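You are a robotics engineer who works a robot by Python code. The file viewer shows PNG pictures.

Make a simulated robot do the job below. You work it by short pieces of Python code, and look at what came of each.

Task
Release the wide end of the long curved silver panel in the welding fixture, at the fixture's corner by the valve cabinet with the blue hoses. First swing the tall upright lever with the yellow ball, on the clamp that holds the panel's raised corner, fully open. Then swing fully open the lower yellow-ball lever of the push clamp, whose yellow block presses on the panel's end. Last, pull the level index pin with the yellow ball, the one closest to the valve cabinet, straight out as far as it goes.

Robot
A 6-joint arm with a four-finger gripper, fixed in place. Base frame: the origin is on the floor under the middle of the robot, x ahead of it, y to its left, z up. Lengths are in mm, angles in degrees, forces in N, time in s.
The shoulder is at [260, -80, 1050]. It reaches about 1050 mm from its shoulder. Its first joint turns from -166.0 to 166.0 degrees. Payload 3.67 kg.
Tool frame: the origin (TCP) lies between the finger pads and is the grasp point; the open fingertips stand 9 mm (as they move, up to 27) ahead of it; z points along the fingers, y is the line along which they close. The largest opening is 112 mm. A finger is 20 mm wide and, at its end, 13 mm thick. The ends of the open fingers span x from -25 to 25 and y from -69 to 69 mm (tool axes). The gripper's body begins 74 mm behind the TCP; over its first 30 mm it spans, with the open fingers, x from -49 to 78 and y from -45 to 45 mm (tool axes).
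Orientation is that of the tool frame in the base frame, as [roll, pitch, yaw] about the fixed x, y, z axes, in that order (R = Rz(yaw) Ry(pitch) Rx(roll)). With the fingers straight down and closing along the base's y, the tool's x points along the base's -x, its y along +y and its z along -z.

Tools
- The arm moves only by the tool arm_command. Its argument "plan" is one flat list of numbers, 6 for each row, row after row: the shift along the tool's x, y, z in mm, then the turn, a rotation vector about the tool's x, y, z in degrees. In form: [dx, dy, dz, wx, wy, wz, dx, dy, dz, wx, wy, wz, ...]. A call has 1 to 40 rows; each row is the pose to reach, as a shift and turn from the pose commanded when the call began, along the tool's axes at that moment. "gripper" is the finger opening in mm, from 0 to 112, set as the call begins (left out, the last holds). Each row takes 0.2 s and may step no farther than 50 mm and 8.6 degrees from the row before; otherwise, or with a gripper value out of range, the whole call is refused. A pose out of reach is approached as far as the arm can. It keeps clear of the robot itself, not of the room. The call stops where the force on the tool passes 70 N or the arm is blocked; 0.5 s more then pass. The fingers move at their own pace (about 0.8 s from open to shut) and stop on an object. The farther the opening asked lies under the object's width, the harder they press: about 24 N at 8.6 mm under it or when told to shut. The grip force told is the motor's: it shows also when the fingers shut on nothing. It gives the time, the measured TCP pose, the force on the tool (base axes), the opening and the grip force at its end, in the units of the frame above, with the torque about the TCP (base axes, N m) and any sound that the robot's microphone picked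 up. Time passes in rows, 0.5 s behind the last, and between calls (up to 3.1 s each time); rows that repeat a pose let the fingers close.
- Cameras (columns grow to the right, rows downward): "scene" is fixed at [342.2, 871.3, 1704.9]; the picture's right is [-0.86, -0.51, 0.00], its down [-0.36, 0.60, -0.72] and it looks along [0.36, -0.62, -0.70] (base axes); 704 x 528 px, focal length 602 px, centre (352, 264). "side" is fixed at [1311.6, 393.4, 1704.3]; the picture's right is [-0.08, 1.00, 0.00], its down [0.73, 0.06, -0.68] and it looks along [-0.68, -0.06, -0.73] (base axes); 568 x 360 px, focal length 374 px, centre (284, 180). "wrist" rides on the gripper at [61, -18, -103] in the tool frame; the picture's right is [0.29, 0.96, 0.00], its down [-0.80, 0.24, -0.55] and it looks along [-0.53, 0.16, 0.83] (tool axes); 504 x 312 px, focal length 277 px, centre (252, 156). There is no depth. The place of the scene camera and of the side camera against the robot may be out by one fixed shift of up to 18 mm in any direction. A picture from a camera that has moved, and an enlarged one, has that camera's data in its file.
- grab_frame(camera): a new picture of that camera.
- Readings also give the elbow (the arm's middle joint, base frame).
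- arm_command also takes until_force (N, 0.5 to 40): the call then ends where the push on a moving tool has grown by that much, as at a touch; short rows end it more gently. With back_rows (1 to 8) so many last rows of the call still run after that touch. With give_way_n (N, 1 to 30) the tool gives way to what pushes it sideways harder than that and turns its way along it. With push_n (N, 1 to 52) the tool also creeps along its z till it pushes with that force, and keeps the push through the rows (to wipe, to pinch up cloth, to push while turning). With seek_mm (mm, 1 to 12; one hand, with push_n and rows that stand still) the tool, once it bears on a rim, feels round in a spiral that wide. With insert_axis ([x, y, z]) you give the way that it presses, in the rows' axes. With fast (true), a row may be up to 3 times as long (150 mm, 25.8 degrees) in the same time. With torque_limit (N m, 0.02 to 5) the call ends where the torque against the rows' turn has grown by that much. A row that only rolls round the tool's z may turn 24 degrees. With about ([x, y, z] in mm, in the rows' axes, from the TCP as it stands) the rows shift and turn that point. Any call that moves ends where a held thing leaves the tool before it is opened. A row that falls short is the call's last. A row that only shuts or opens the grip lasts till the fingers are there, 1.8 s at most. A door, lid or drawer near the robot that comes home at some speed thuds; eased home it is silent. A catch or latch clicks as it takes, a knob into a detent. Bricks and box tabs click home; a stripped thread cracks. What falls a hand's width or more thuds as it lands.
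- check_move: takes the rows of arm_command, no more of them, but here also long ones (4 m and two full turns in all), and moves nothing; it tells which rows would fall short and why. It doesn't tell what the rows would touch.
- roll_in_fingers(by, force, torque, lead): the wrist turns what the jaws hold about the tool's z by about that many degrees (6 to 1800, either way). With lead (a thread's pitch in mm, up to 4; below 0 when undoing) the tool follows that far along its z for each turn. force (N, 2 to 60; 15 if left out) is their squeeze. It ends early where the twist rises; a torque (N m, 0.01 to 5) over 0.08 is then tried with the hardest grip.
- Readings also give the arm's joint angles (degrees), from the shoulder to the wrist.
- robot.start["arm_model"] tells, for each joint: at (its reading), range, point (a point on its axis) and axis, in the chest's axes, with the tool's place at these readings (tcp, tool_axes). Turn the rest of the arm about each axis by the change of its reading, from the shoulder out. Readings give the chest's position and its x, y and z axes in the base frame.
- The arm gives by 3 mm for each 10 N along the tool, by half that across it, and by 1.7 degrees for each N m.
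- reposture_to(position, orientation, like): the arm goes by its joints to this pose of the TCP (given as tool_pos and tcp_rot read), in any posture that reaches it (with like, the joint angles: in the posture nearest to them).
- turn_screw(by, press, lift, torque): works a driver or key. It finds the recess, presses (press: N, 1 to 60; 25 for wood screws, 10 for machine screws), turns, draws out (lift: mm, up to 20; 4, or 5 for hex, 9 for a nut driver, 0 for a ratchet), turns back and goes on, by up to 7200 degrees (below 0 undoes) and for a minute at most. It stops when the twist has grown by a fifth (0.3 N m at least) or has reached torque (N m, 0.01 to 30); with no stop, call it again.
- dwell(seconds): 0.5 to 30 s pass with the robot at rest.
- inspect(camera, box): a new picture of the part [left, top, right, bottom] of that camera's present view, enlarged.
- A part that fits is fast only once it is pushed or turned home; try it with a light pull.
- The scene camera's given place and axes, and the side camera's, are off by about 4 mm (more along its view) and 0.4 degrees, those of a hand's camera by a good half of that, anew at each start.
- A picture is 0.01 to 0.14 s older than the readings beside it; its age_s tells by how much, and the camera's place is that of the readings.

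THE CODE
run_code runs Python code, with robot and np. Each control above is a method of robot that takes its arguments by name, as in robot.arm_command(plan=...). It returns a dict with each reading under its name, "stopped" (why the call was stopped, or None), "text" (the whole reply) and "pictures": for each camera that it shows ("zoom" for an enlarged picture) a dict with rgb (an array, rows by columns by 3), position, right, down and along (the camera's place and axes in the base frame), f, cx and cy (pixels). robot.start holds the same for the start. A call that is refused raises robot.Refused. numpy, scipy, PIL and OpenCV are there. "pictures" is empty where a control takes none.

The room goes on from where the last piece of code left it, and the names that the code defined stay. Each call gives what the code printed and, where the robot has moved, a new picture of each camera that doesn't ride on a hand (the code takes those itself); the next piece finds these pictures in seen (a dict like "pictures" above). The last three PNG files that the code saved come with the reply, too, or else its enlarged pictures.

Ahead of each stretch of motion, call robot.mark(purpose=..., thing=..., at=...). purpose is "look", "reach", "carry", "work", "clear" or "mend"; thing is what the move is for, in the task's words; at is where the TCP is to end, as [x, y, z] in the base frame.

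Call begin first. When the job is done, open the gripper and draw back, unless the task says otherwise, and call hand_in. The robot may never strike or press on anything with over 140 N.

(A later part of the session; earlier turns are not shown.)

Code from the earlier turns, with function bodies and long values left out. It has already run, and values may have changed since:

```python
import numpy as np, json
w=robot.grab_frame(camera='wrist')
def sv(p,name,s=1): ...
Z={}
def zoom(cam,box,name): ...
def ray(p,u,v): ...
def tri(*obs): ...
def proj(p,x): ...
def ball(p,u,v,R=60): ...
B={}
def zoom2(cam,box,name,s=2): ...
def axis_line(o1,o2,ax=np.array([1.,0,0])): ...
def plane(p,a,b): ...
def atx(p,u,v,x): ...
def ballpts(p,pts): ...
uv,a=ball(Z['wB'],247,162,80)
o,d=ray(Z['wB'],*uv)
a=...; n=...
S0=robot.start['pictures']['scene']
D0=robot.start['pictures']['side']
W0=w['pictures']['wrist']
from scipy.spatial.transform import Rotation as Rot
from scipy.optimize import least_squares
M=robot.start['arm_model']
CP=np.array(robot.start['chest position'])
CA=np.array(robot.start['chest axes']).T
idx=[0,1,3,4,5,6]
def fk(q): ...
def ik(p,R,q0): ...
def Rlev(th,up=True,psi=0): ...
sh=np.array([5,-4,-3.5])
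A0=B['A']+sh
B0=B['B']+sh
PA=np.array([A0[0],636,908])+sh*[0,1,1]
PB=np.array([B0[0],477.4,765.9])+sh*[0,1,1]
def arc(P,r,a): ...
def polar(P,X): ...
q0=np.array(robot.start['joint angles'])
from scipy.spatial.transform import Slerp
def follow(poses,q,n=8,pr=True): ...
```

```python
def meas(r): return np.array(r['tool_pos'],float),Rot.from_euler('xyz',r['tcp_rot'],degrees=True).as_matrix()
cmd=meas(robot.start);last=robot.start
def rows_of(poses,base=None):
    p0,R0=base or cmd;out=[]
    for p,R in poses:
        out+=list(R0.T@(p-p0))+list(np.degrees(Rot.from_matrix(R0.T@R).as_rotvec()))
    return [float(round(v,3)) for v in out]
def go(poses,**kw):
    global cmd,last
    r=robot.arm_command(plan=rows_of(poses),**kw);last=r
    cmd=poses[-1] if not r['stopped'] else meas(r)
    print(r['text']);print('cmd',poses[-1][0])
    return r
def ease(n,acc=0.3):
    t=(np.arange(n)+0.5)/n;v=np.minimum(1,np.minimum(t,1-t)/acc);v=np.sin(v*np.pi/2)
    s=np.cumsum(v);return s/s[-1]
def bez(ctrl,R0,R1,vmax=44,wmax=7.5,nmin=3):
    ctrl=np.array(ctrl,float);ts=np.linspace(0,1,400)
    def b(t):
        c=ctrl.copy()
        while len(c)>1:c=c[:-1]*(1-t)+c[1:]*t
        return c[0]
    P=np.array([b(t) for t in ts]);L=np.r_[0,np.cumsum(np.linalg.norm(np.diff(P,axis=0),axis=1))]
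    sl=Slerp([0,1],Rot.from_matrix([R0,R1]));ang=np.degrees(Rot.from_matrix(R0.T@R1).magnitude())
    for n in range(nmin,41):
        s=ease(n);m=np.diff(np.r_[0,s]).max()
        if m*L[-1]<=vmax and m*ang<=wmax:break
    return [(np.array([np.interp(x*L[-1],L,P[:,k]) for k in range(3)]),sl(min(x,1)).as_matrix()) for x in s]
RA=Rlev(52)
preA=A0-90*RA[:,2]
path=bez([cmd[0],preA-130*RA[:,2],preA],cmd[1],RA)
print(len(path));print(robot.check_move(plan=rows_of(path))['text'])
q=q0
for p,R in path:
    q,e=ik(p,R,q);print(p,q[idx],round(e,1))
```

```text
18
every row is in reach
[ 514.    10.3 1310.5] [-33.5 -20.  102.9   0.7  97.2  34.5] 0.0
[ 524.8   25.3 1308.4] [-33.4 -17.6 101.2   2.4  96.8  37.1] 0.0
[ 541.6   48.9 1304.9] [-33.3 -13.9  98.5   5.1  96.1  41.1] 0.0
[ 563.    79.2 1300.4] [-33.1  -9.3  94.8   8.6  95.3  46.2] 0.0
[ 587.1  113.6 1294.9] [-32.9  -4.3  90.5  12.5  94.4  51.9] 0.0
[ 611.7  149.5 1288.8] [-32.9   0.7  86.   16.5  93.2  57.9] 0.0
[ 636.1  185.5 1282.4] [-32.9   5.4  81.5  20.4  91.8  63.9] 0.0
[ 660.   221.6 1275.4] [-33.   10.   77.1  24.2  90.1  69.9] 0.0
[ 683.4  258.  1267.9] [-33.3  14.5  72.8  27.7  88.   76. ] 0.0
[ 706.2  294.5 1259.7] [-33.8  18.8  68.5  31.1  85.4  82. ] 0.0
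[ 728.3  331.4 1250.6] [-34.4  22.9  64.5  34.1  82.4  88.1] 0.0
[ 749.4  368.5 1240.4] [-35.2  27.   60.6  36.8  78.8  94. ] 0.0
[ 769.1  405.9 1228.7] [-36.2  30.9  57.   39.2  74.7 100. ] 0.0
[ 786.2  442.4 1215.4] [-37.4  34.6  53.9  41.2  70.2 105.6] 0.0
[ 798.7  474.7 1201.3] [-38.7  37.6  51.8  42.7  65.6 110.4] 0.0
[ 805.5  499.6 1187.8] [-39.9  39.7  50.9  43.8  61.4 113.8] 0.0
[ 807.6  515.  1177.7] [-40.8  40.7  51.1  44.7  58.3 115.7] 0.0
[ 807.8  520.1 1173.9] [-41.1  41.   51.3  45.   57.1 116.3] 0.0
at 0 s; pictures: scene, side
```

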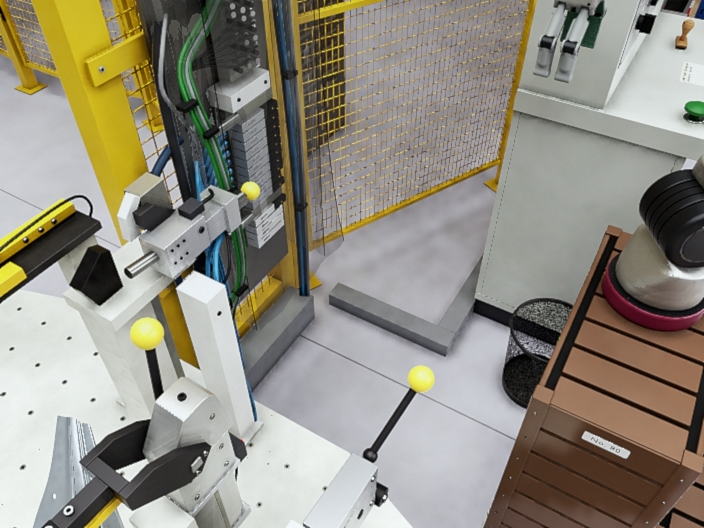

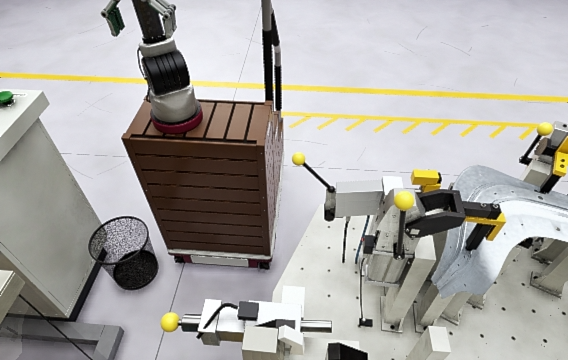

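```python
robot.mark(purpose='reach',thing='tall upright lever with the yellow ball',at=[float(v) for v in preA])
r=go(path,gripper=72)
W1=robot.grab_frame(camera='wrist')['pictures']['wrist'];sv(W1,'w1.png',2)
print(proj(W1,A0),proj(W1,PA))
```

```text
time: 4.7
tool_pos: [805.0, 521.0, 1176.2]
tcp_rot: [-179.8, -51.8, 89.8]
contact_force: [1.2, 0.3, 0.9]
torque: [0.0, -0.06, 0.04]
opening: 72.0
finger_force: 0.0
joint angles: [-41.4, 40.4, 0.0, 51.7, 44.7, 57.1, 116.8]
elbow: [489.7, 122.6, 1347.1]
joints allow a turn about the tool's z of: [50.0, -290.0]
chest position: [261.6, 1.3, 1048.3]
chest axes: [[1.0, 0.0, -0.0016], [0.0, 1.0, -0.0009], [0.0016, 0.0009, 1.0]]
cmd [ 807.8  520.1 1173.9]
[255.3  80.9] [226.  135.2]
at 5 s; pictures: scene, side, w1.png
```

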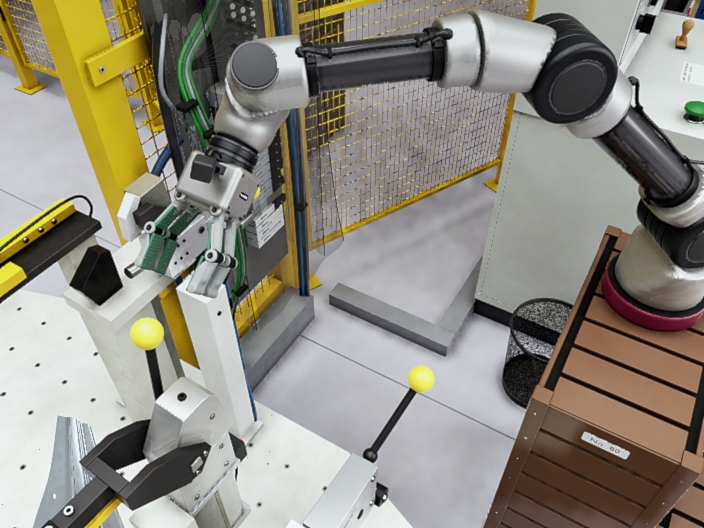

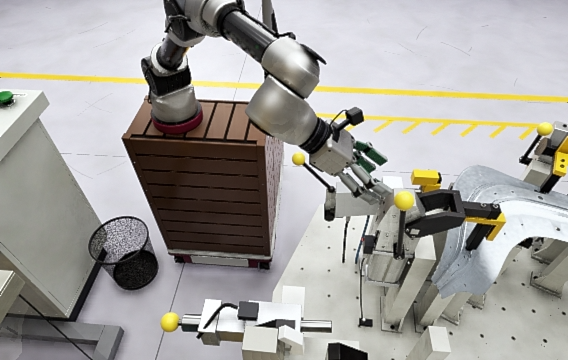

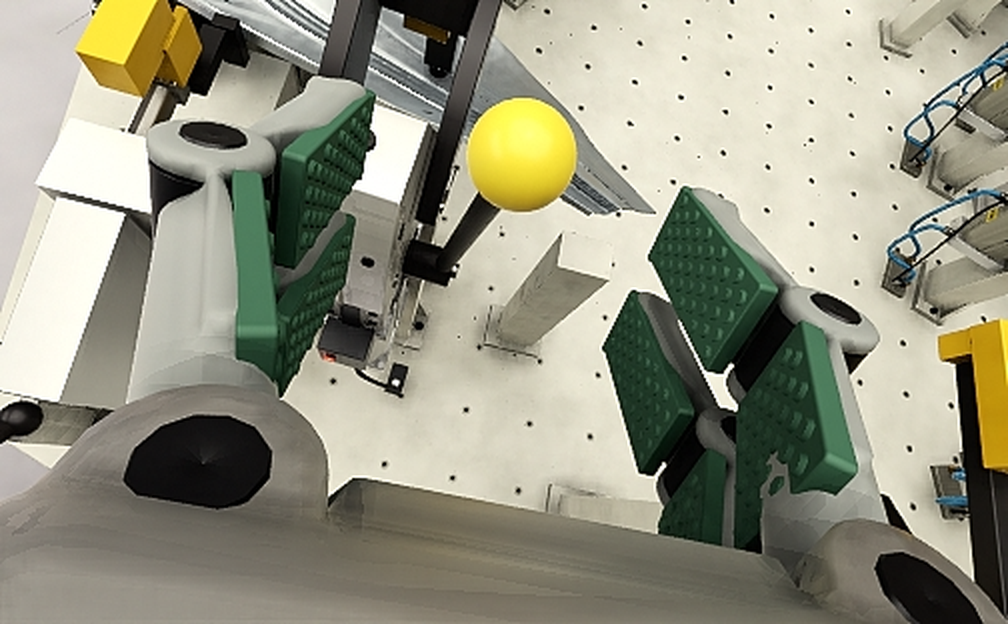

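```python
p=zoom2('wrist',[190,40,320,150],'wA1')
uv=proj(p,A0);uv,a=ball(p,uv[0]+10,uv[1]-10,100);o,d=ray(p,*uv)
print('A by size',o+d*20/np.sin(a), 'A0',A0)
zoom2('wrist',[180,105,264,157],'wA1h')
```

```text
wA1 (312, 504, 3) {'position': array([ 786.7,  475.1, 1288.1]), 'right': array([1. , 0.2, 0.2]), 'down': array([ 0.2, -0.9, -0.3]), 'along': array([ 0.2,  0.3, -0.9]), 'f': 785.0, 'cx': 243.5, 'cy': 329.0, 'age_s': 0.121}
A by size [ 811.2  594.3 1118.6] A0 [ 807.8  591.  1118.5]
wA1h (312, 504, 3) {'position': array([ 786.7,  475.1, 1288.1]), 'right': array([1. , 0.2, 0.2]), 'down': array([ 0.2, -0.9, -0.3]), 'along': array([ 0.2,  0.3, -0.9]), 'f': 1660.7, 'cx': 432.0, 'cy': 306.0, 'age_s': 0.121}
at 5 s; pictures: wA1.png, wA1h.png
```

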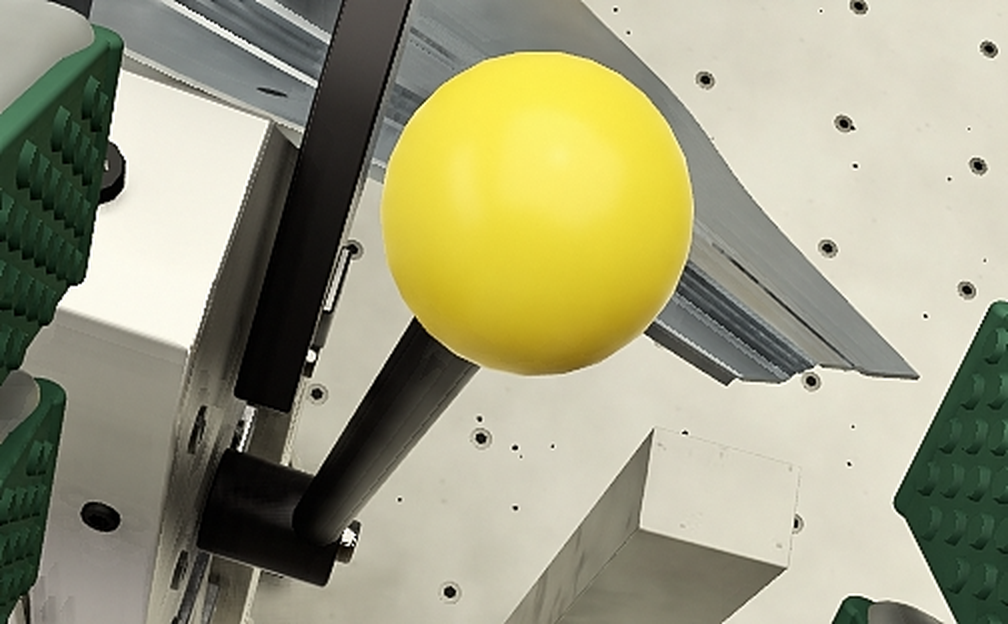

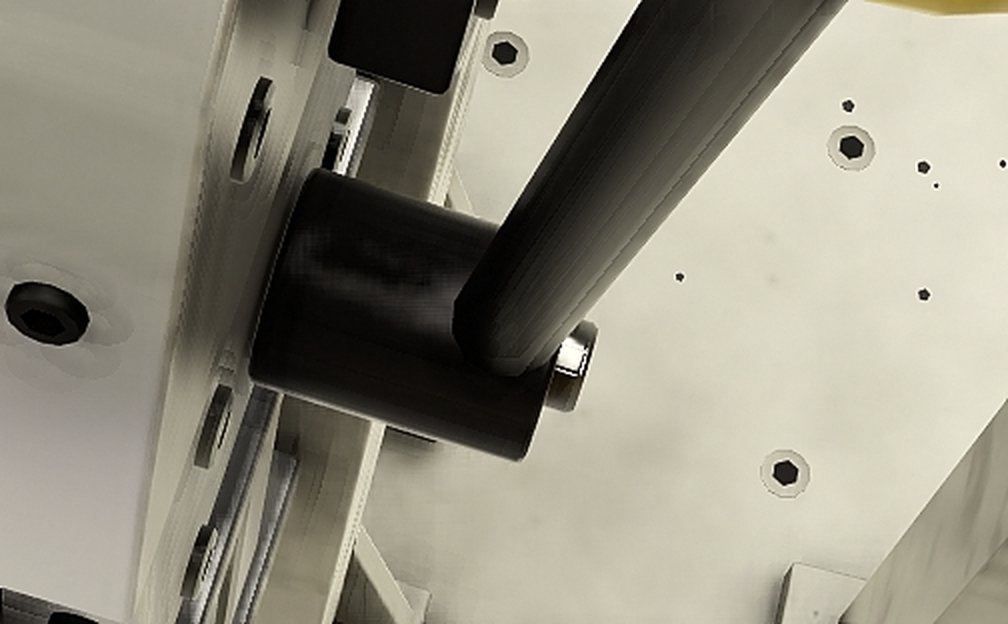

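```python
A1=o+d*20/np.sin(a)
def shifted(p,s): q=dict(p);q['position']=np.array(p['position'])+s;return q
# shift each fixed camera so that its ray to the ball passes through A1
def shift_for(p,uv,X):
    o,d=ray(p,*uv);return X-(o+d*((X-o)@d))
sD=shift_for(Z['dA'],(212.3,84.8),A1);print(sD)
print(tri((Z['wA1h'],585/2,369/2),(shifted(Z['dA2'],sD),530/2,643/2)))
print(tri((Z['wA1h'],283/2,277/2),(shifted(Z['dA2'],sD),519/2,489/2)))
print(tri((Z['wA1h'],254/2,130/2),(shifted(Z['dA2'],sD),467/2,137/2)))
print(tri((Z['wA1h'],203/2,562/2),(shifted(Z['dA2'],sD),339/2,505/2)))
```

```text
[ 5.5 -1.9 -5.5]
(array([812. , 632.3, 904.1]), [0.1, 0.1])
(array([773.3, 635.2, 901.9]), [0.1, 0.1])
(array([ 771.7,  600.5, 1016.4]), [0.0, 0.0])
(array([772.3, 600.5, 890. ]), [0.1, 0.1])
at 5 s; pictures: none, as the robot has not moved
```

```python
PA=np.array([A1[0],633,903.]);rA,aA=polar(PA,A1);print(rA,aA)
cmd=meas(last)
gA=A1+2*RA[:,2]
robot.mark(purpose='reach',thing='tall upright lever with the yellow ball',at=[float(v) for v in gA])
r=go(bez([cmd[0],gA-40*RA[:,2],gA],cmd[1],RA,vmax=30))
r=go([cmd],gripper=0)
W2=robot.grab_frame(camera='wrist')['pictures']['wrist'];sv(W2,'w2.png',2)
```

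```text
219.02925451194108 10.181179564550105
time: 6.0
tool_pos: [814.0, 594.2, 1117.4]
tcp_rot: [179.9, -51.9, 90.2]
contact_force: [1.0, -0.3, 1.2]
torque: [-0.03, -0.02, -0.01]
opening: 72.0
finger_force: 0.1
joint angles: [-45.4, 51.9, 0.0, 39.3, 42.4, 55.0, 120.9]
elbow: [512.5, 174.6, 1277.9]
joints allow a turn about the tool's z of: [50.0, -290.0]
chest position: [261.6, 1.6, 1048.3]
chest axes: [[1.0, -0.0002, -0.0017], [0.0002, 1.0, -0.0012], [0.0017, 0.0012, 1.0]]
cmd [ 811.2  595.9 1117.3]
time: 7.4
tool_pos: [811.6, 594.4, 1119.1]
tcp_rot: [180.0, -51.9, 90.3]
contact_force: [-3.6, -1.4, 0.3]
mean force: [-1.97, -0.29, 0.17]
torque: [-0.03, 0.13, 0.14]
opening: 38.6
finger_force: 23.1
joint angles: [-45.4, 51.7, 0.0, 39.7, 42.6, 54.9, 120.7]
elbow: [510.7, 173.6, 1283.9]
joints allow a turn about the tool's z of: [50.0, -290.0]
chest position: [261.5, 1.6, 1048.3]
chest axes: [[1.0, 0.0, -0.0015], [0.0, 1.0, -0.0012], [0.0015, 0.0012, 1.0]]
cmd [ 811.2  595.9 1117.3]
at 7 s; pictures: scene, side, w2.png
```

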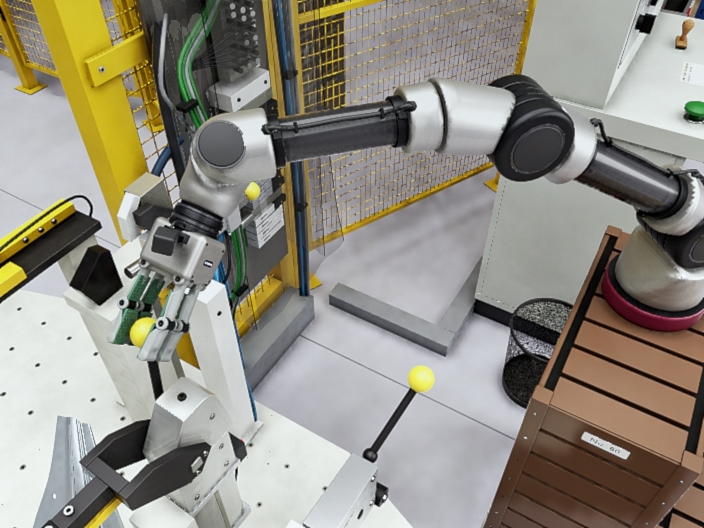

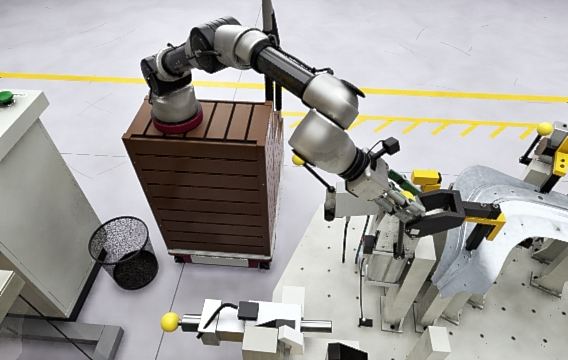

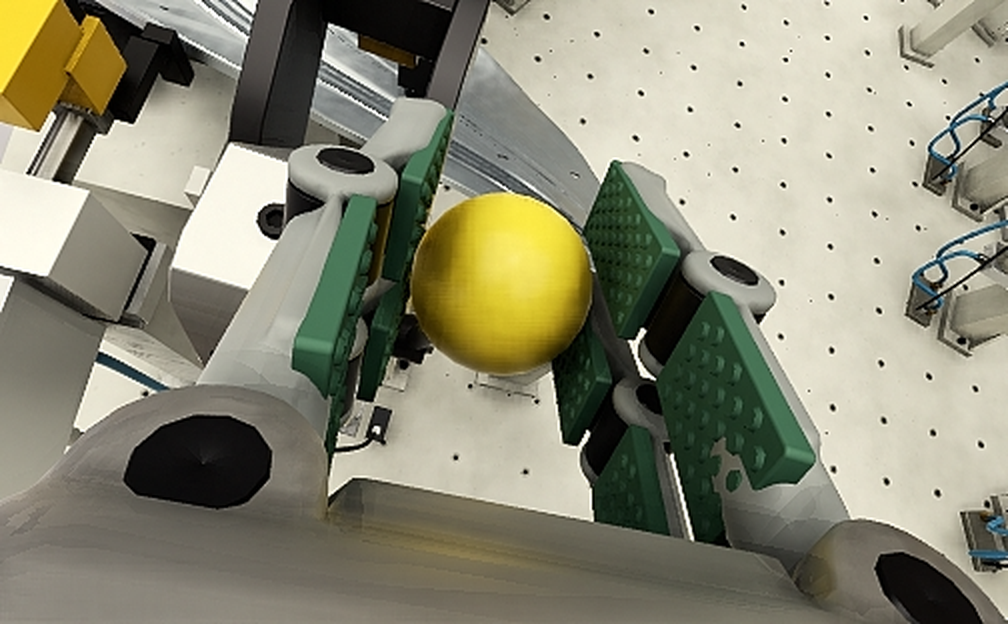

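```python
def ball_tool(R_=20):
    rr=robot.grab_frame(camera='wrist');p=rr['pictures']['wrist'];P,R=meas(last)
    uv=proj(p,P);uv,a=ball(p,uv[0],uv[1],62);o,d=ray(p,*uv);X=o+d*R_/np.sin(a)
    return X,R.T@(X-P),p
X,bt,_=ball_tool();print(X,bt)
def thA(a): return 52+(a-aA)*0.25
def poseA(a):
    R=Rlev(thA(a));return arc(PA,rA,a)+2*R[:,2],R
robot.mark(purpose='work',thing='tall upright lever with the yellow ball',at=[float(v) for v in poseA(40)[0]])
r=go([poseA(a) for a in np.linspace(aA,40,13)[1:]],until_force=32)
X,bt,p=ball_tool();print(X,bt,polar(PA,X));sv(p,'w3.png',2)
```

```text
[ 812.   596.  1116.3] [-1.2  0.4  3. ]
time: 8.8
tool_pos: [812.4, 589.9, 1116.9]
tcp_rot: [179.2, -53.4, 90.7]
contact_force: [-4.2, 2.2, 1.8]
torque: [0.0, 0.11, 0.19]
opening: 38.6
finger_force: 23.4
joint angles: [-44.9, 50.6, 0.0, 42.4, 45.0, 53.1, 117.7]
elbow: [510.0, 169.2, 1287.0]
joints allow a turn about the tool's z of: [50.0, -290.0]
chest position: [261.4, 1.3, 1048.4]
chest axes: [[1.0, -0.0006, -0.0015], [0.0006, 1.0, -0.0013], [0.0015, 0.0013, 1.0]]
stopped in row 3: the force on the tool changed by as much as was asked; the commanded pose now lies on the row's line, as far along as the tool got
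cmd [ 811.2  493.9 1069.8]
[ 813.2  595.1 1117.2] [3.4 0.9 4. ] (np.float64(217.5628580253989), np.float64(10.024207633823353))
at 9 s; pictures: scene, side, w3.png
```

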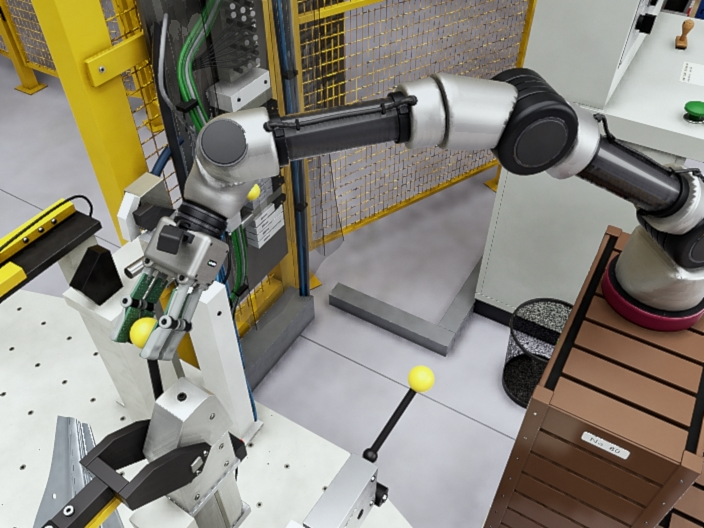

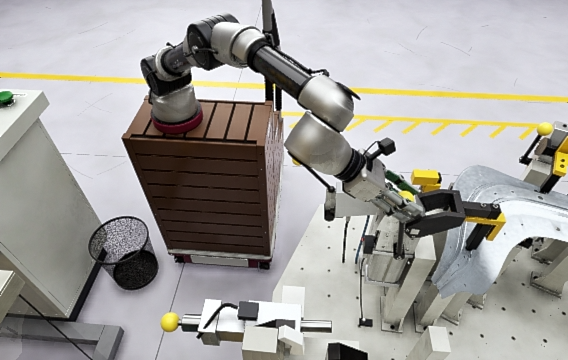

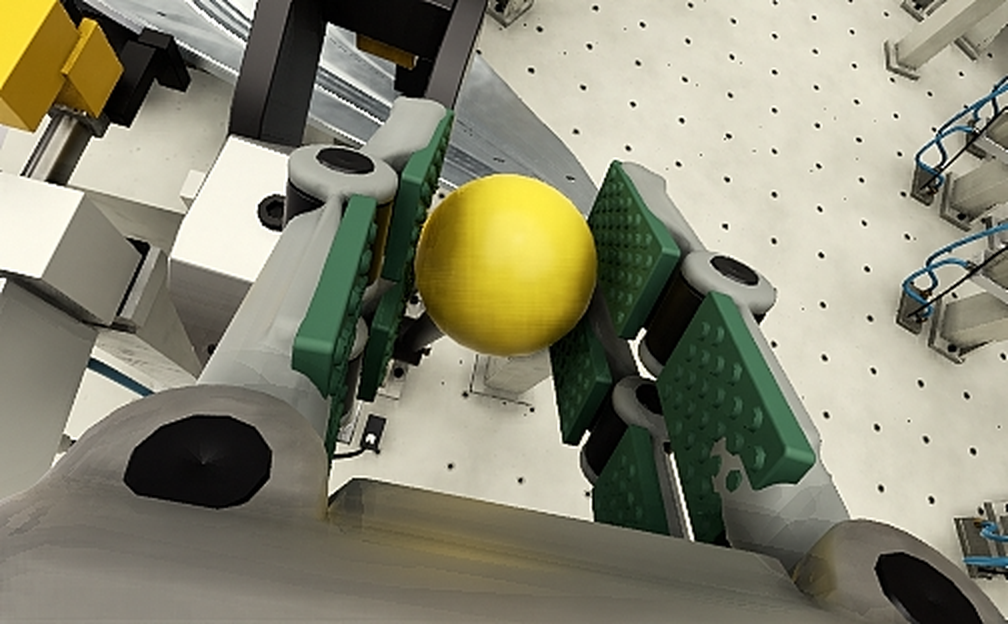

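```python
zoom2('side',[480,105,568,200],'dO')
zoom2('side',[360,170,510,290],'dA3')
zoom2('scene',[90,340,270,528],'sA3')
```

```text
dO (360, 568, 3) {'position': array([1311.6,  393.4, 1704.3]), 'right': array([-0.1,  1. ,  0. ]), 'down': array([ 0.7,  0.1, -0.7]), 'along': array([-0.7, -0.1, -0.7]), 'f': 1418.9, 'cx': -508.2, 'cy': 284.2, 'age_s': 0.115}
dA3 (360, 568, 3) {'position': array([1311.6,  393.4, 1704.3]), 'right': array([-0.1,  1. ,  0. ]), 'down': array([ 0.7,  0.1, -0.7]), 'along': array([-0.7, -0.1, -0.7]), 'f': 1123.3, 'cx': -169.0, 'cy': 30.0, 'age_s': 0.115}
sA3 (528, 704, 3) {'position': array([ 342.2,  871.3, 1704.9]), 'right': array([-0.9, -0.5,  0. ]), 'down': array([-0.4,  0.6, -0.7]), 'along': array([ 0.4, -0.6, -0.7]), 'f': 1691.4, 'cx': 835.1, 'cy': -213.4, 'age_s': 0.127}
at 9 s; pictures: dO.png, dA3.png, sA3.png
```

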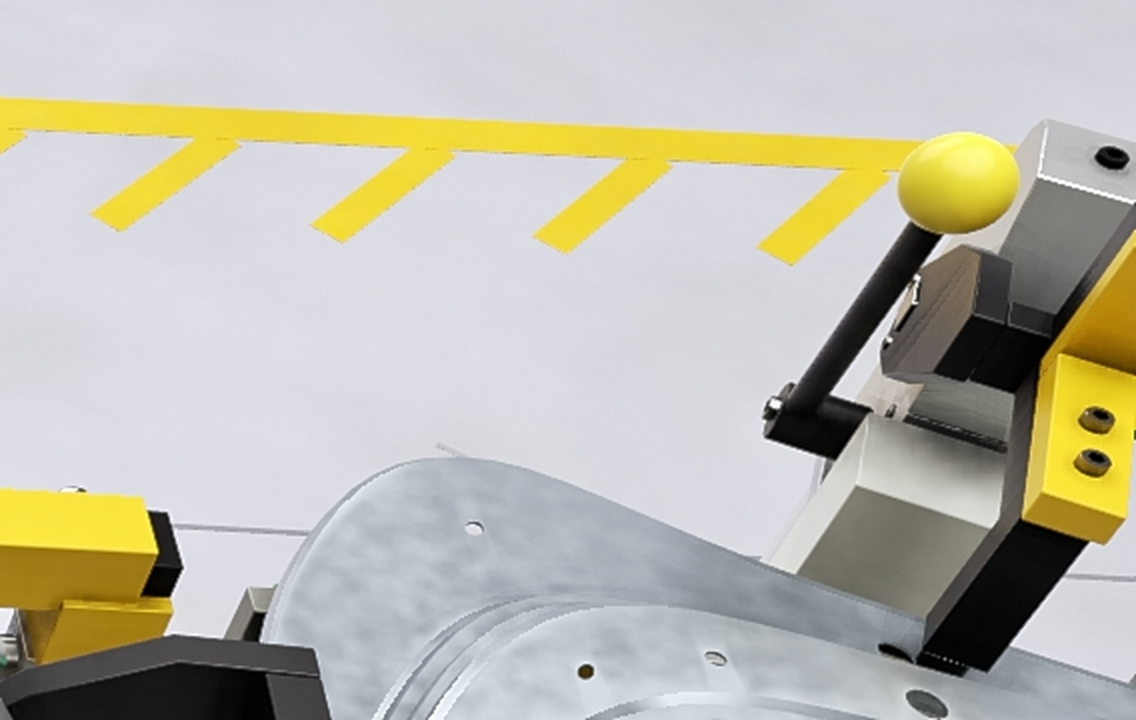

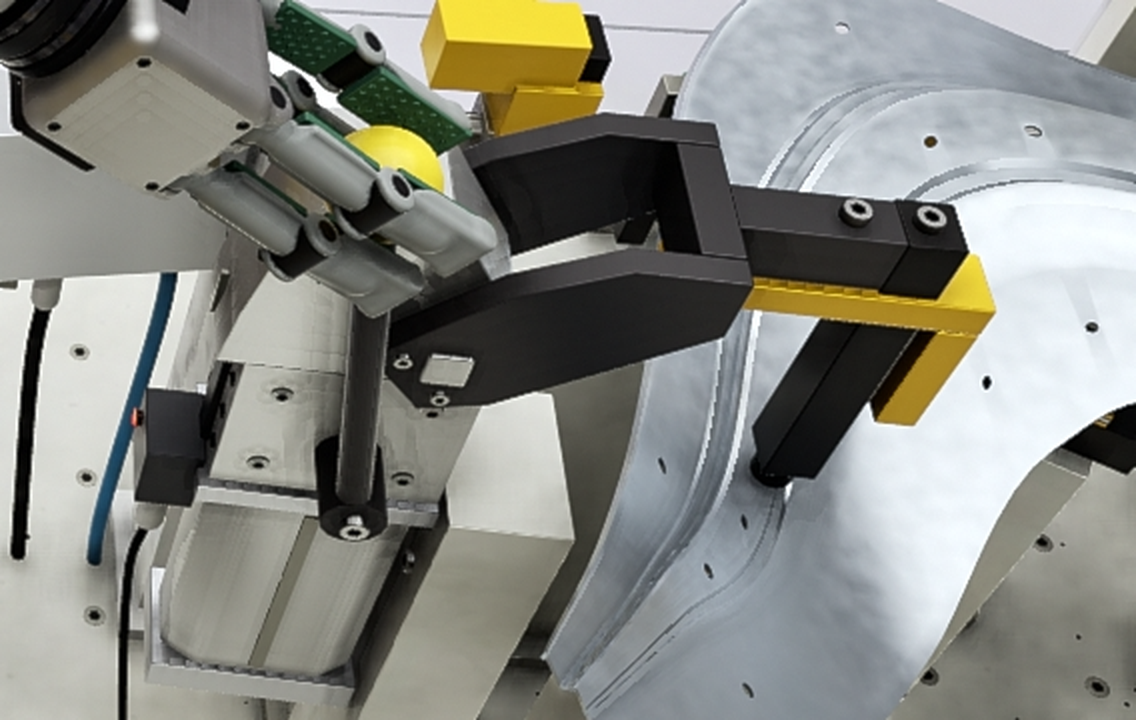

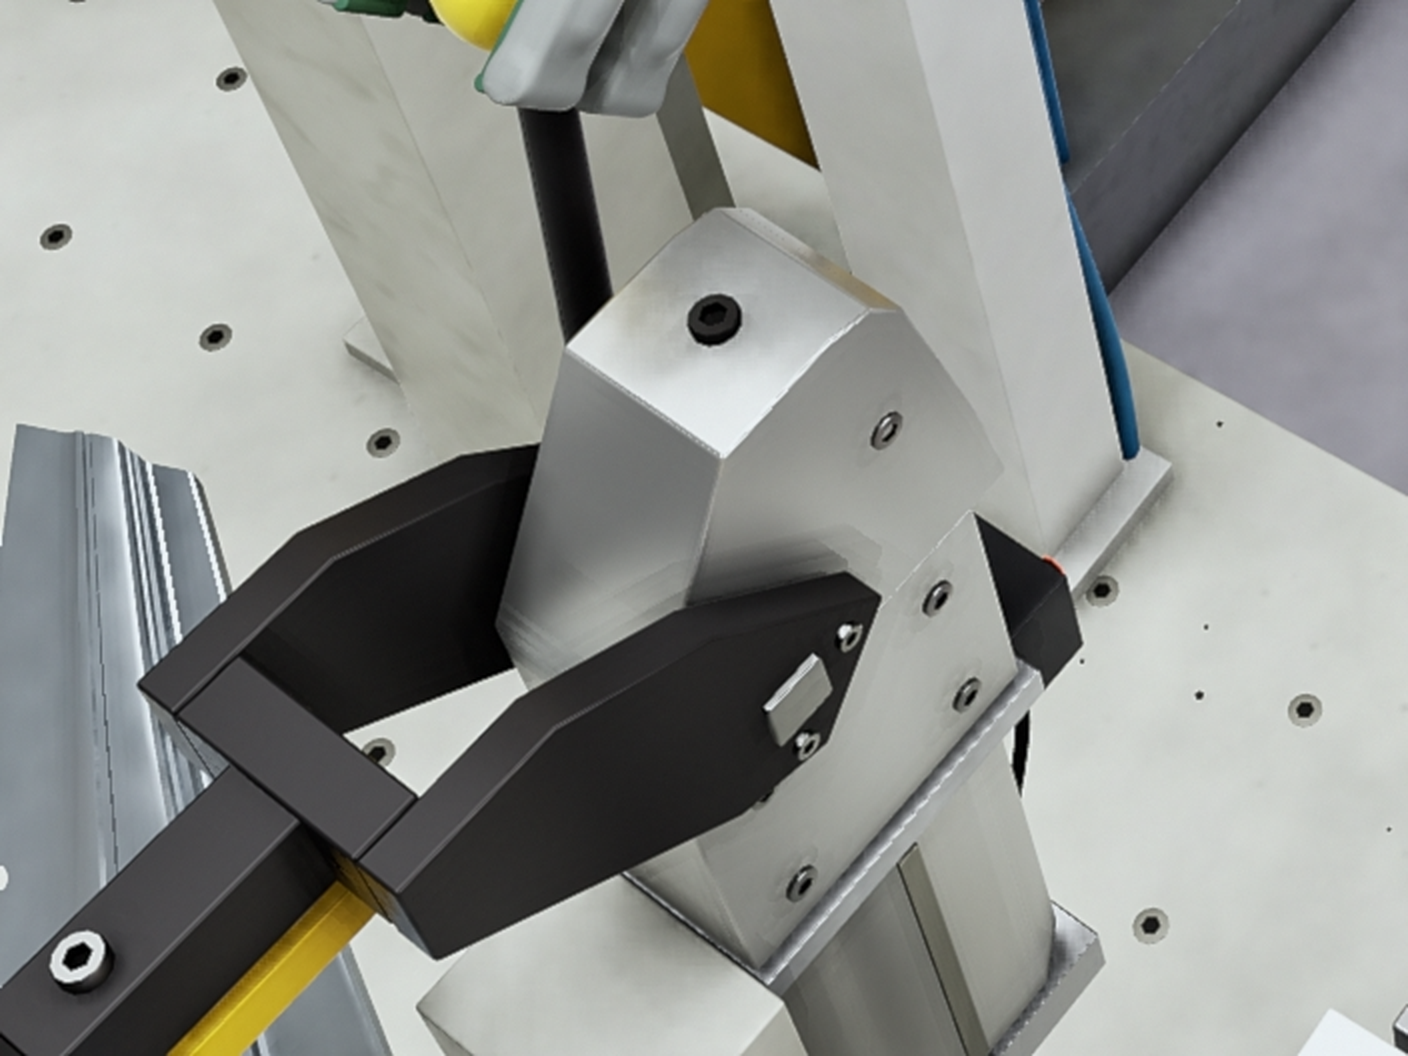

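```python
def Rh(ah,psi,phi): return Rot.from_euler('x',ah,degrees=True).as_matrix()@Rlev(phi,True,psi)
def fk_full(q):
    R=np.eye(3);t=np.zeros(3);pts=[];axs=[]
    for i in range(7):
        p=np.array(M['point'][i]);pts.append(CP+CA@(R@p+t));a=np.array(M['axis'][i]);axs.append(CA@R@a)
        if i==2: continue
        a=a/np.linalg.norm(a)
        Ri=Rot.from_rotvec(a*np.radians(q[i]-M['at'][i])).as_matrix()
        t=R@(p-Ri@p)+t;R=R@Ri
    return np.array(pts),np.array(axs)
def spheres(q,op=45):
    P,R,_=fk(q);pts,axs=fk_full(q)
    W=pts[5];Wp=pts[4]+axs[4]*((W-pts[4])@axs[4]);S=[]
    E=pts[3];Ef=pts[4]+axs[4]*((E-pts[4])@axs[4])
    for s in np.linspace(0,1,8):S.append(('fore',Ef+(Wp-Ef)*s,58))
    for s in np.linspace(0,1,8):S.append(('upper',pts[1]+(E-pts[1])*s,85))
    for s in np.linspace(-0.5,1,4):S.append(('wrist',Wp+(W-Wp)*s,58))
    for z in (-236,-200,-165):S.append(('flange',P+R@[0,0,z],50))
    for z in (-130,-100):S.append(('body',P+R@[0,0,z],62))
    S.append(('cam',P+R@[70,-18,-112],32))
    for sx in(-15,15):
        for sy in(-1,1):
            S.append(('tip',P+R@[sx,sy*(op/2+7),14],12));S.append(('kn',P+R@[sx,sy*(op/2+16),-22],16));S.append(('kn2',P+R@[sx,sy*35,-60],20))
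    return S
def dbox(c,lo,hi): return np.linalg.norm(np.maximum(0,np.maximum(np.array(lo)-c,c-np.array(hi))))
def dseg(c,a,b): a=np.array(a,float);b=np.array(b,float);t=np.clip((c-a)@(b-a)/((b-a)@(b-a)),0,1);return np.linalg.norm(c-a-t*(b-a))
OB={'post':lambda c:dbox(c,[916,352,450],[972,405,935]),'plate':lambda c:dbox(c,[450,290,300],[1500,1500,456]),
 'ped':lambda c:dbox(c,[-300,-250,0],[378,245,875]),'clampA':lambda c:dbox(c,[712,555,700],[775,690,1062]),
 'boxB':lambda c:dbox(c,[520,455,745],[595,680,895]),'levB':lambda c:dseg(c,B0,[554,470,860])-20,
 'pin':lambda c:dbox(c,[992,200,920],[1110,460,1060])}
def clear(q,op=45,skip=()):
    S=spheres(q,op);out=[]
    for k,f in OB.items():
        if k in skip: continue
        d,n=min((f(c)-r,n) for n,c,r in S if not(k=='ped' and n=='upper'))
        if d<90: out.append('%s:%s %d'%(k,n,d))
    return out
q=np.array(last['joint angles'])
for psi in (-20,-40,-60,-75):
    q,e=ik(A1,Rh(aA,psi,42),q);print(psi,q[idx],round(e,1),clear(q,60))
for a in range(20,141,15):
    phi=np.interp(a,[10,70,140],[42,28,28]);lag=np.interp(a,[10,60,120],[0,0,18])
    q,e=ik(arc(PA,rA,a),Rh(a-lag,-75,phi),q);print(a,q[idx],round(e,1),fk(q)[2][5],clear(q))
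```

```text
-20 [-49.7  44.9  54.3  32.   35.9 142.6] 0.0 ['clampA:tip 26']
-40 [-55.1  42.1  64.    1.7  23.8 186.4] 0.0 ['clampA:tip 28']
-60 [-58.5  42.8  67.3 -32.8  27.9 235.4] 0.0 ['clampA:tip 32']
-75 [-60.7  46.5  60.3 -39.6  40.8 252.6] 0.0 ['clampA:tip 37']
20 [-57.1  38.6  78.2 -45.5  24.  265. ] 0.0 [ 665.4  459.1 1266.5] ['clampA:tip 33']
35 [-50.8  33.1  92.4 -36.7   2.5 262.2] 19.7 [ 693.7  366.  1231. ] ['clampA:tip 28']
50 [-47.6  32.9 104.7 -16.7 -22.6 247.6] 0.0 [ 688.   291.4 1146.4] ['clampA:tip 49']
65 [-42.3  38.5 112.6 -24.5 -46.9 256.2] 0.0 [ 699.9  236.3 1061. ] ['post:tip 77', 'clampA:tip 81', 'levB:wrist 70']
80 [-39.7  47.7 114.  -25.2 -65.9 257.2] 0.0 [704.  208.6 970.9] ['post:tip 66', 'levB:wrist 64']
95 [-39.4  59.3 109.9 -23.8 -82.2 258.5] 0.0 [704.  204.2 875.3] ['post:tip 67', 'levB:wrist 88']
110 [-41.   71.8 100.2 -21.  -94.  262. ] 0.0 [704.  221.7 781.2] ['post:tip 71', 'levB:fore 84']
125 [ -44.4   85.1   83.8  -15.4 -101.3  268.1] 0.0 [704.  262.3 688.8] ['post:cam 72', 'clampA:tip 70', 'levB:fore 55']
140 [ -49.2  101.4   55.4   -6.1 -101.8  276.8] 0.0 [704.  330.4 600.1] ['post:cam 68', 'plate:wrist 81', 'clampA:tip 36', 'boxB:fore 71', 'levB:upper 33']
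at 9 s; pictures: none, as the robot has not moved
```

```python
def Rt(a,sx,sy,sgn=1):
    z=np.array([sx,sy,-np.sqrt(1-sx*sx-sy*sy)]);y=np.array([0,1.,0])*sgn;y=y-z*(y@z);y/=np.linalg.norm(y)
    return Rot.from_euler('x',a,degrees=True).as_matrix()@np.stack([np.cross(y,z),y,z],1)
def RtA(a): return Rt(a,np.interp(a,[10,20,50,140],[0.5,0.45,0.1,0.1]),np.interp(a,[10,45,120,140],[0.24,0.24,-0.24,-0.24]))
cmd=meas(last)
R1=RtA(aA)
gA=np.array([811.8,595.,1117.5])
sl=Slerp([0,1],Rot.from_matrix([cmd[1],R1]));print(np.degrees(Rot.from_matrix(cmd[1].T@R1).magnitude()))
n=18;s=ease(n,0.25);regrip=[]
for x in s:
    R=sl(min(1,x)).as_matrix();back=28*np.sin(np.pi*x)**0.7 if x<0.9999 else 0
    regrip.append((cmd[0]+(gA-cmd[0])*x-R[:,2]*back,R))
def rodgap(P,R,op):
    d=1e9
    for sx in np.linspace(-25,25,11):
        for sy in(-1,1):
            for z in (-10,5,22):
                c=P+R@[sx,sy*op/2,z];d=min(d,dseg(c,A1,[805,633,903])-7,np.linalg.norm(c-A1)-20)
    return round(d)
q=np.array(last['joint angles'])
for P,R in regrip:
    q,e=ik(P,R,q);print(P,q[idx],round(e,1),clear(q,76),rodgap(P,R,76))
for a in range(15,141,10):
    q,e=ik(arc(PA,rA,a),RtA(a),q);print(a,q[idx],round(e,1),fk(q)[2][5],clear(q))
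```

```text
110.24239561891478
[ 812.4  587.7 1118.6] [-44.8  50.5  42.4  44.4  53.5 117. ] 0.0 ['clampA:tip 23'] 17
[ 812.3  584.5 1121.4] [-45.   50.4  41.6  42.2  54.7 115.4] 0.0 ['clampA:tip 23'] 17
[ 812.2  581.3 1124.9] [-45.4  50.6  40.2  38.9  56.4 113.1] 0.0 ['clampA:tip 24'] 18
[ 812.   578.5 1128.7] [-46.1  50.8  38.4  34.8  58.4 110.1] 0.0 ['clampA:tip 24'] 18
[ 811.5  576.7 1132.3] [-46.9  51.2  36.5  30.5  60.3 106.7] 0.0 ['clampA:tip 25'] 18
[ 810.8  575.8 1135.3] [-47.9  51.5  34.9  26.3  61.8 103.2] 0.0 ['clampA:tip 26'] 17
[ 809.9  575.7 1137.7] [-48.9  51.8  33.7  22.2  62.9  99.5] 0.0 ['clampA:tip 28'] 17
[ 808.8  576.2 1139.4] [-50.   52.   33.   18.1  63.5  95.5] 0.0 ['clampA:tip 29'] 17
[ 807.7  577.3 1140.3] [-51.2  51.9  33.1  14.   63.4  91.5] 0.0 ['clampA:tip 32'] 17
[ 806.6  578.8 1140.3] [-52.4  51.6  34.   10.   62.7  87.4] 0.0 ['clampA:tip 33'] 17
[ 805.7  580.6 1139.4] [-53.6  51.2  35.6   5.9  61.2  83.4] 0.0 ['clampA:tip 30'] 17
[ 805.   582.6 1137.6] [-54.7  50.5  37.9   1.7  59.1  79.5] 0.0 ['clampA:tip 27'] 17
[ 804.9  584.8 1134.9] [-55.8  49.8  40.8  -2.5  56.4  75.9] 0.0 ['clampA:tip 24'] 17
[ 805.4  587.2 1131.3] [-56.8  49.   43.9  -7.   53.3  72.6] 0.0 ['clampA:tip 23'] 18
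[ 806.6  589.7 1127.2] [-57.6  48.4  47.1 -11.4  50.1  69.9] 0.0 ['clampA:tip 24'] 18
[ 808.5  592.  1123.2] [-58.2  48.   49.6 -15.2  47.3  68. ] 0.0 ['clampA:tip 26'] 18
[ 810.4  593.9 1119.7] [-58.5  48.   51.2 -17.8  45.4  67. ] 0.0 ['clampA:tip 28'] 18
[ 811.8  595.  1117.5] [-58.5  48.1  51.5 -18.7  44.8  66.6] 0.0 ['clampA:tip 29'] 18
15 [-56.8  43.4  60.9 -14.7  36.4  65.8] 0.0 [ 698.9  469.6 1293.3] ['clampA:tip 27']
25 [-52.2  38.1  70.7   7.   26.2  49.6] 0.0 [ 718.6  400.2 1267.9] ['clampA:tip 29']
35 [-44.9  36.6  73.4  43.3  28.1  17.1] 0.0 [ 746.2  334.6 1230.2] ['clampA:tip 29']
45 [-36.8  38.2  76.5  71.4  38.   -9.6] 0.0 [ 773.8  277.8 1177.9] ['clampA:tip 42']
55 [-31.8  40.9  79.9  84.3  45.9 -23.5] 0.0 [ 787.5  240.  1127.4] ['clampA:tip 66']
65 [-28.1  44.2  84.1  96.   52.1 -37.2] 0.0 [ 787.5  211.4 1070.4] ['post:kn 80', 'clampA:tip 87']
75 [-25.5  49.3  86.1 104.4  59.5 -47.4] 0.0 [ 787.5  191.5 1009.6] ['post:body 64', 'pin:wrist 72']
85 [-23.9  55.6  85.9 110.4  67.3 -54.6] 0.0 [787.5 180.8 946.4] ['post:body 58', 'pin:wrist 64']
95 [-23.2  62.9  83.2 114.9  74.7 -59.1] 0.0 [787.6 179.5 882.4] ['post:body 58', 'pin:wrist 61']
105 [-23.6  70.8  78.2 118.8  81.3 -61.4] 0.0 [787.6 187.7 819. ] ['post:body 56', 'pin:wrist 70']
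115 [-24.7  79.   70.8 122.8  86.7 -61.7] 0.0 [787.6 205.1 757.8] ['post:body 53', 'clampA:tip 89']
125 [-26.7  88.7  59.4 128.2  92.  -60. ] 0.0 [787.6 233.9 692.9] ['post:body 52', 'clampA:tip 67']
135 [-29.5 101.3  40.6 135.9  95.2 -55.1] 0.0 [787.5 276.5 626.8] ['post:body 52', 'clampA:tip 41']
at 9 s; pictures: none, as the robot has not moved
```

```python
regrip=[cmd,cmd]
for x in s:
    R=sl(min(1,x)).as_matrix();back=18*np.sin(np.pi*x)**0.8 if x<0.9999 else 0
    regrip.append((cmd[0]+(gA-cmd[0])*x-R[:,2]*back,R))
print(min(rodgap(P,R,72) for P,R in regrip))
robot.mark(purpose='mend',thing='tall upright lever with the yellow ball',at=[float(v) for v in gA])
r=go(regrip,gripper=72)
X,bt,p=ball_tool();print(X,bt);sv(p,'w4.png',2)
```

```text
15
time: 14.1
tool_pos: [811.9, 595.9, 1115.7]
tcp_rot: [154.6, 30.2, 173.8]
contact_force: [-0.6, -0.2, 0.2]
torque: [-0.03, 0.05, 0.0]
opening: 71.5
finger_force: 0.1
joint angles: [-58.7, 48.4, 0.0, 50.9, -18.8, 45.5, 66.9]
elbow: [436.7, 213.9, 1303.7]
joints allow a turn about the tool's z of: [100.0, -240.0]
chest position: [262.0, 1.4, 1048.7]
chest axes: [[1.0, 0.0, -0.0015], [0.0, 1.0, -0.0014], [0.0015, 0.0014, 1.0]]
cmd [ 811.8  595.  1117.5]
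[ 808.2  594.1 1115.2] [ 3.2 -1.4 -2.1]
at 14 s; pictures: scene, side, w4.png
```

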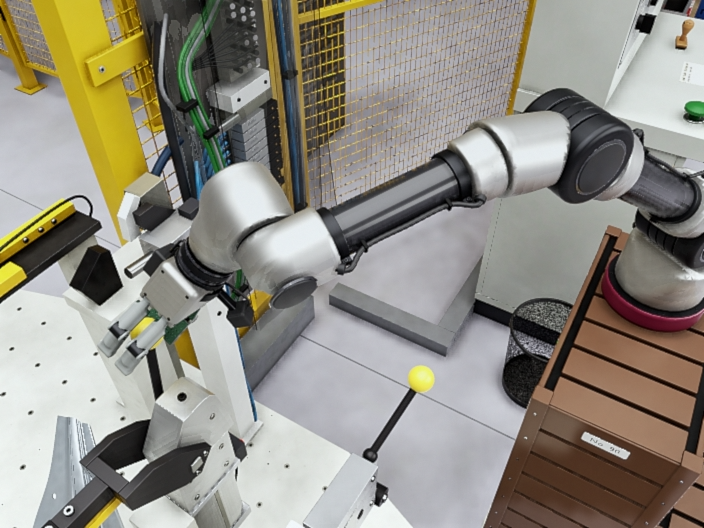

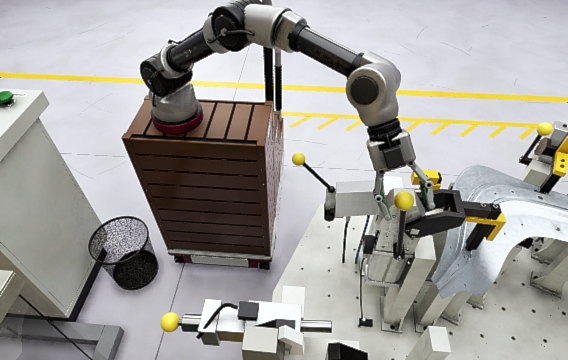

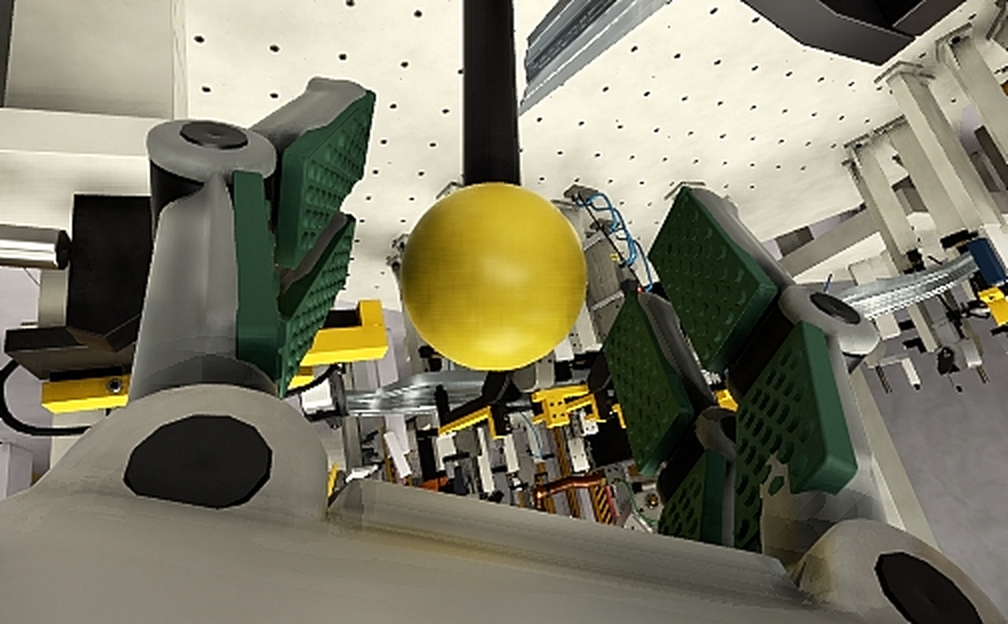

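```python
g=cmd[0]+cmd[1]@np.array([2.5,-1.5,0.])
robot.mark(purpose='reach',thing='tall upright lever with the yellow ball',at=[float(v) for v in g])
r=go([(g,cmd[1])],gripper=0)
X,bt,p=ball_tool();print(X,bt,polar(PA,X))
offA=cmd[0]-arc(PA,rA,aA);print(offA)
def poseA(a): return arc(PA,rA,a)+offA,RtA(a)
robot.mark(purpose='work',thing='tall upright lever with the yellow ball',at=[float(v) for v in poseA(aA+4)[0]])
r=go([poseA(a) for a in np.linspace(aA,aA+4,6)[1:]])
X,bt,p=ball_tool();print(X,bt,polar(PA,X));sv(p,'w5.png',2)
```

```text
time: 15.4
tool_pos: [812.3, 594.0, 1114.9]
tcp_rot: [154.5, 30.3, 174.2]
contact_force: [1.7, 1.8, 3.1]
torque: [-0.08, -0.01, -0.1]
opening: 37.8
finger_force: 23.9
joint angles: [-58.6, 47.7, 0.0, 52.2, -18.8, 44.6, 66.6]
elbow: [438.5, 210.0, 1306.9]
joints allow a turn about the tool's z of: [100.0, -240.0]
chest position: [262.0, 1.5, 1048.8]
chest axes: [[1.0, 0.0, -0.0015], [0.0, 1.0, -0.0014], [0.0015, 0.0014, 1.0]]
cmd [ 809.8  593.8 1115.7]
[ 809.6  594.2 1115.1] [ 2.3  0.6 -1.5] (np.float64(215.62861794148284), np.float64(10.379074035309861))
[-1.4 -0.4 -2.9]
time: 16.9
tool_pos: [809.8, 579.6, 1110.7]
tcp_rot: [150.0, 28.4, 171.9]
contact_force: [0.4, 3.7, -0.5]
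torque: [-0.18, 0.06, -0.24]
opening: 37.8
finger_force: 22.9
joint angles: [-57.3, 44.1, 0.0, 59.8, -15.9, 37.7, 66.9]
elbow: [435.4, 189.2, 1328.3]
joints allow a turn about the tool's z of: [100.0, -240.0]
chest position: [261.9, 1.0, 1048.7]
chest axes: [[1.0, -0.0005, -0.0016], [0.0005, 1.0, -0.0016], [0.0016, 0.0016, 1.0]]
cmd [ 809.8  578.9 1112.4]
[ 808.8  580.3 1111.4] [ 0.6  1.  -0.7] (np.float64(215.00053907210264), np.float64(14.202379588044453))
at 17 s; pictures: scene, side, w5.png
```

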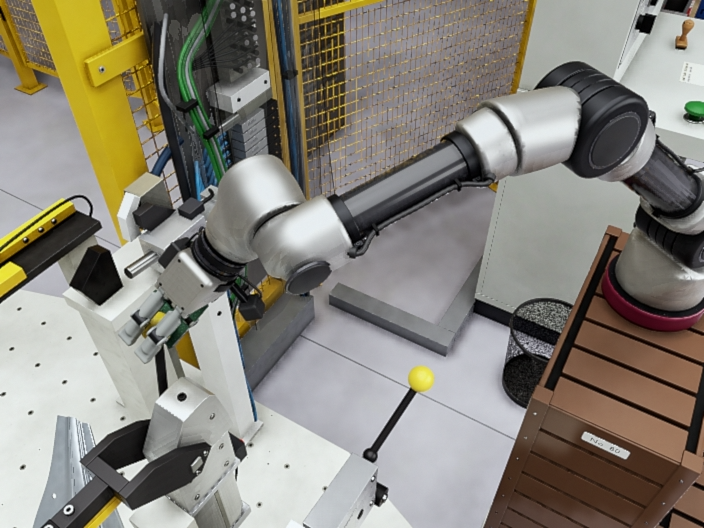

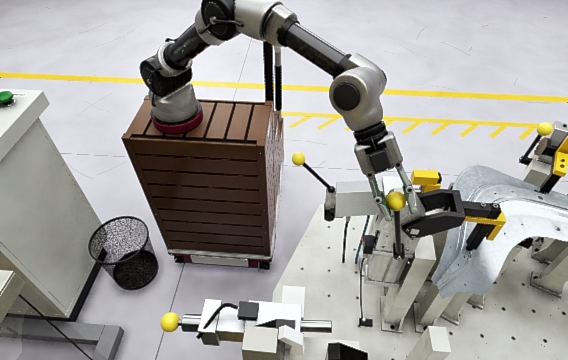

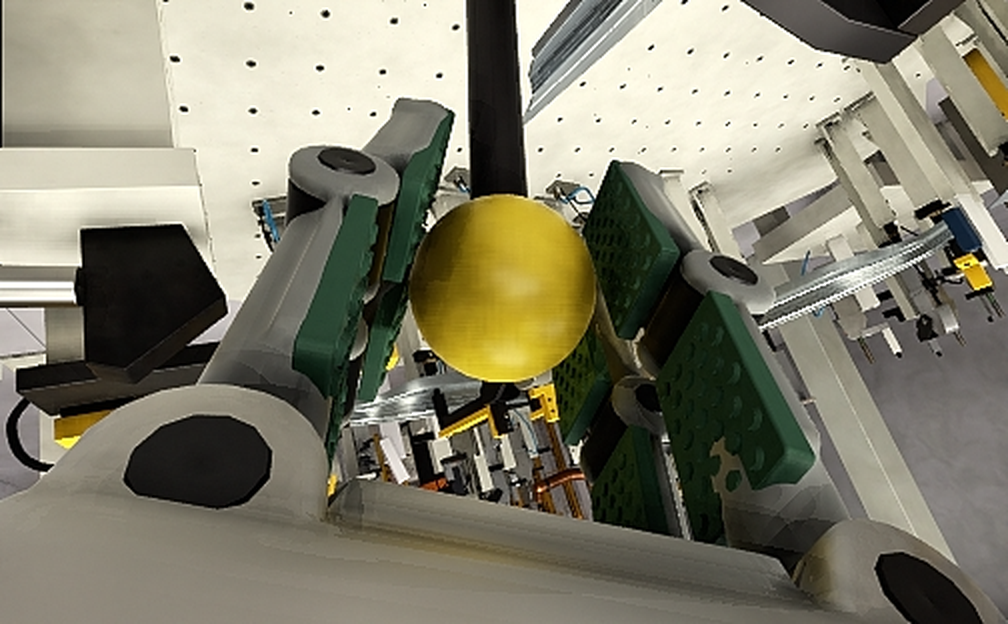

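```python
robot.mark(purpose='work',thing='tall upright lever with the yellow ball',at=[float(v) for v in poseA(50)[0]])
a0=aA+4
r=go([poseA(a0+(50-a0)*x) for x in ease(13,0.2)])
X,bt,p=ball_tool();print(X,bt,polar(PA,X));sv(p,'w5.png',2)
```

```text
time: 20.0
tool_pos: [806.1, 467.4, 1042.8]
tcp_rot: [117.2, 3.6, 176.0]
contact_force: [-11.2, 8.5, 8.8]
torque: [0.31, -0.25, 0.15]
opening: 37.5
finger_force: 23.2
joint angles: [-34.0, 39.6, 0.0, 78.0, 78.5, 44.2, -17.0]
elbow: [509.6, 88.5, 1351.5]
joints allow a turn about the tool's z of: [180.0, -150.0]
chest position: [260.8, 1.1, 1049.9]
chest axes: [[1.0, 0.0, -0.0009], [0.0, 1.0, -0.0009], [0.0009, 0.0009, 1.0]]
cmd [ 809.8  464.8 1040.9]
[ 804.6  469.  1043.5] [1.6 1.4 1. ] (np.float64(215.92560068867704), np.float64(49.41041127921392))
at 20 s; pictures: scene, side, w5.png
```

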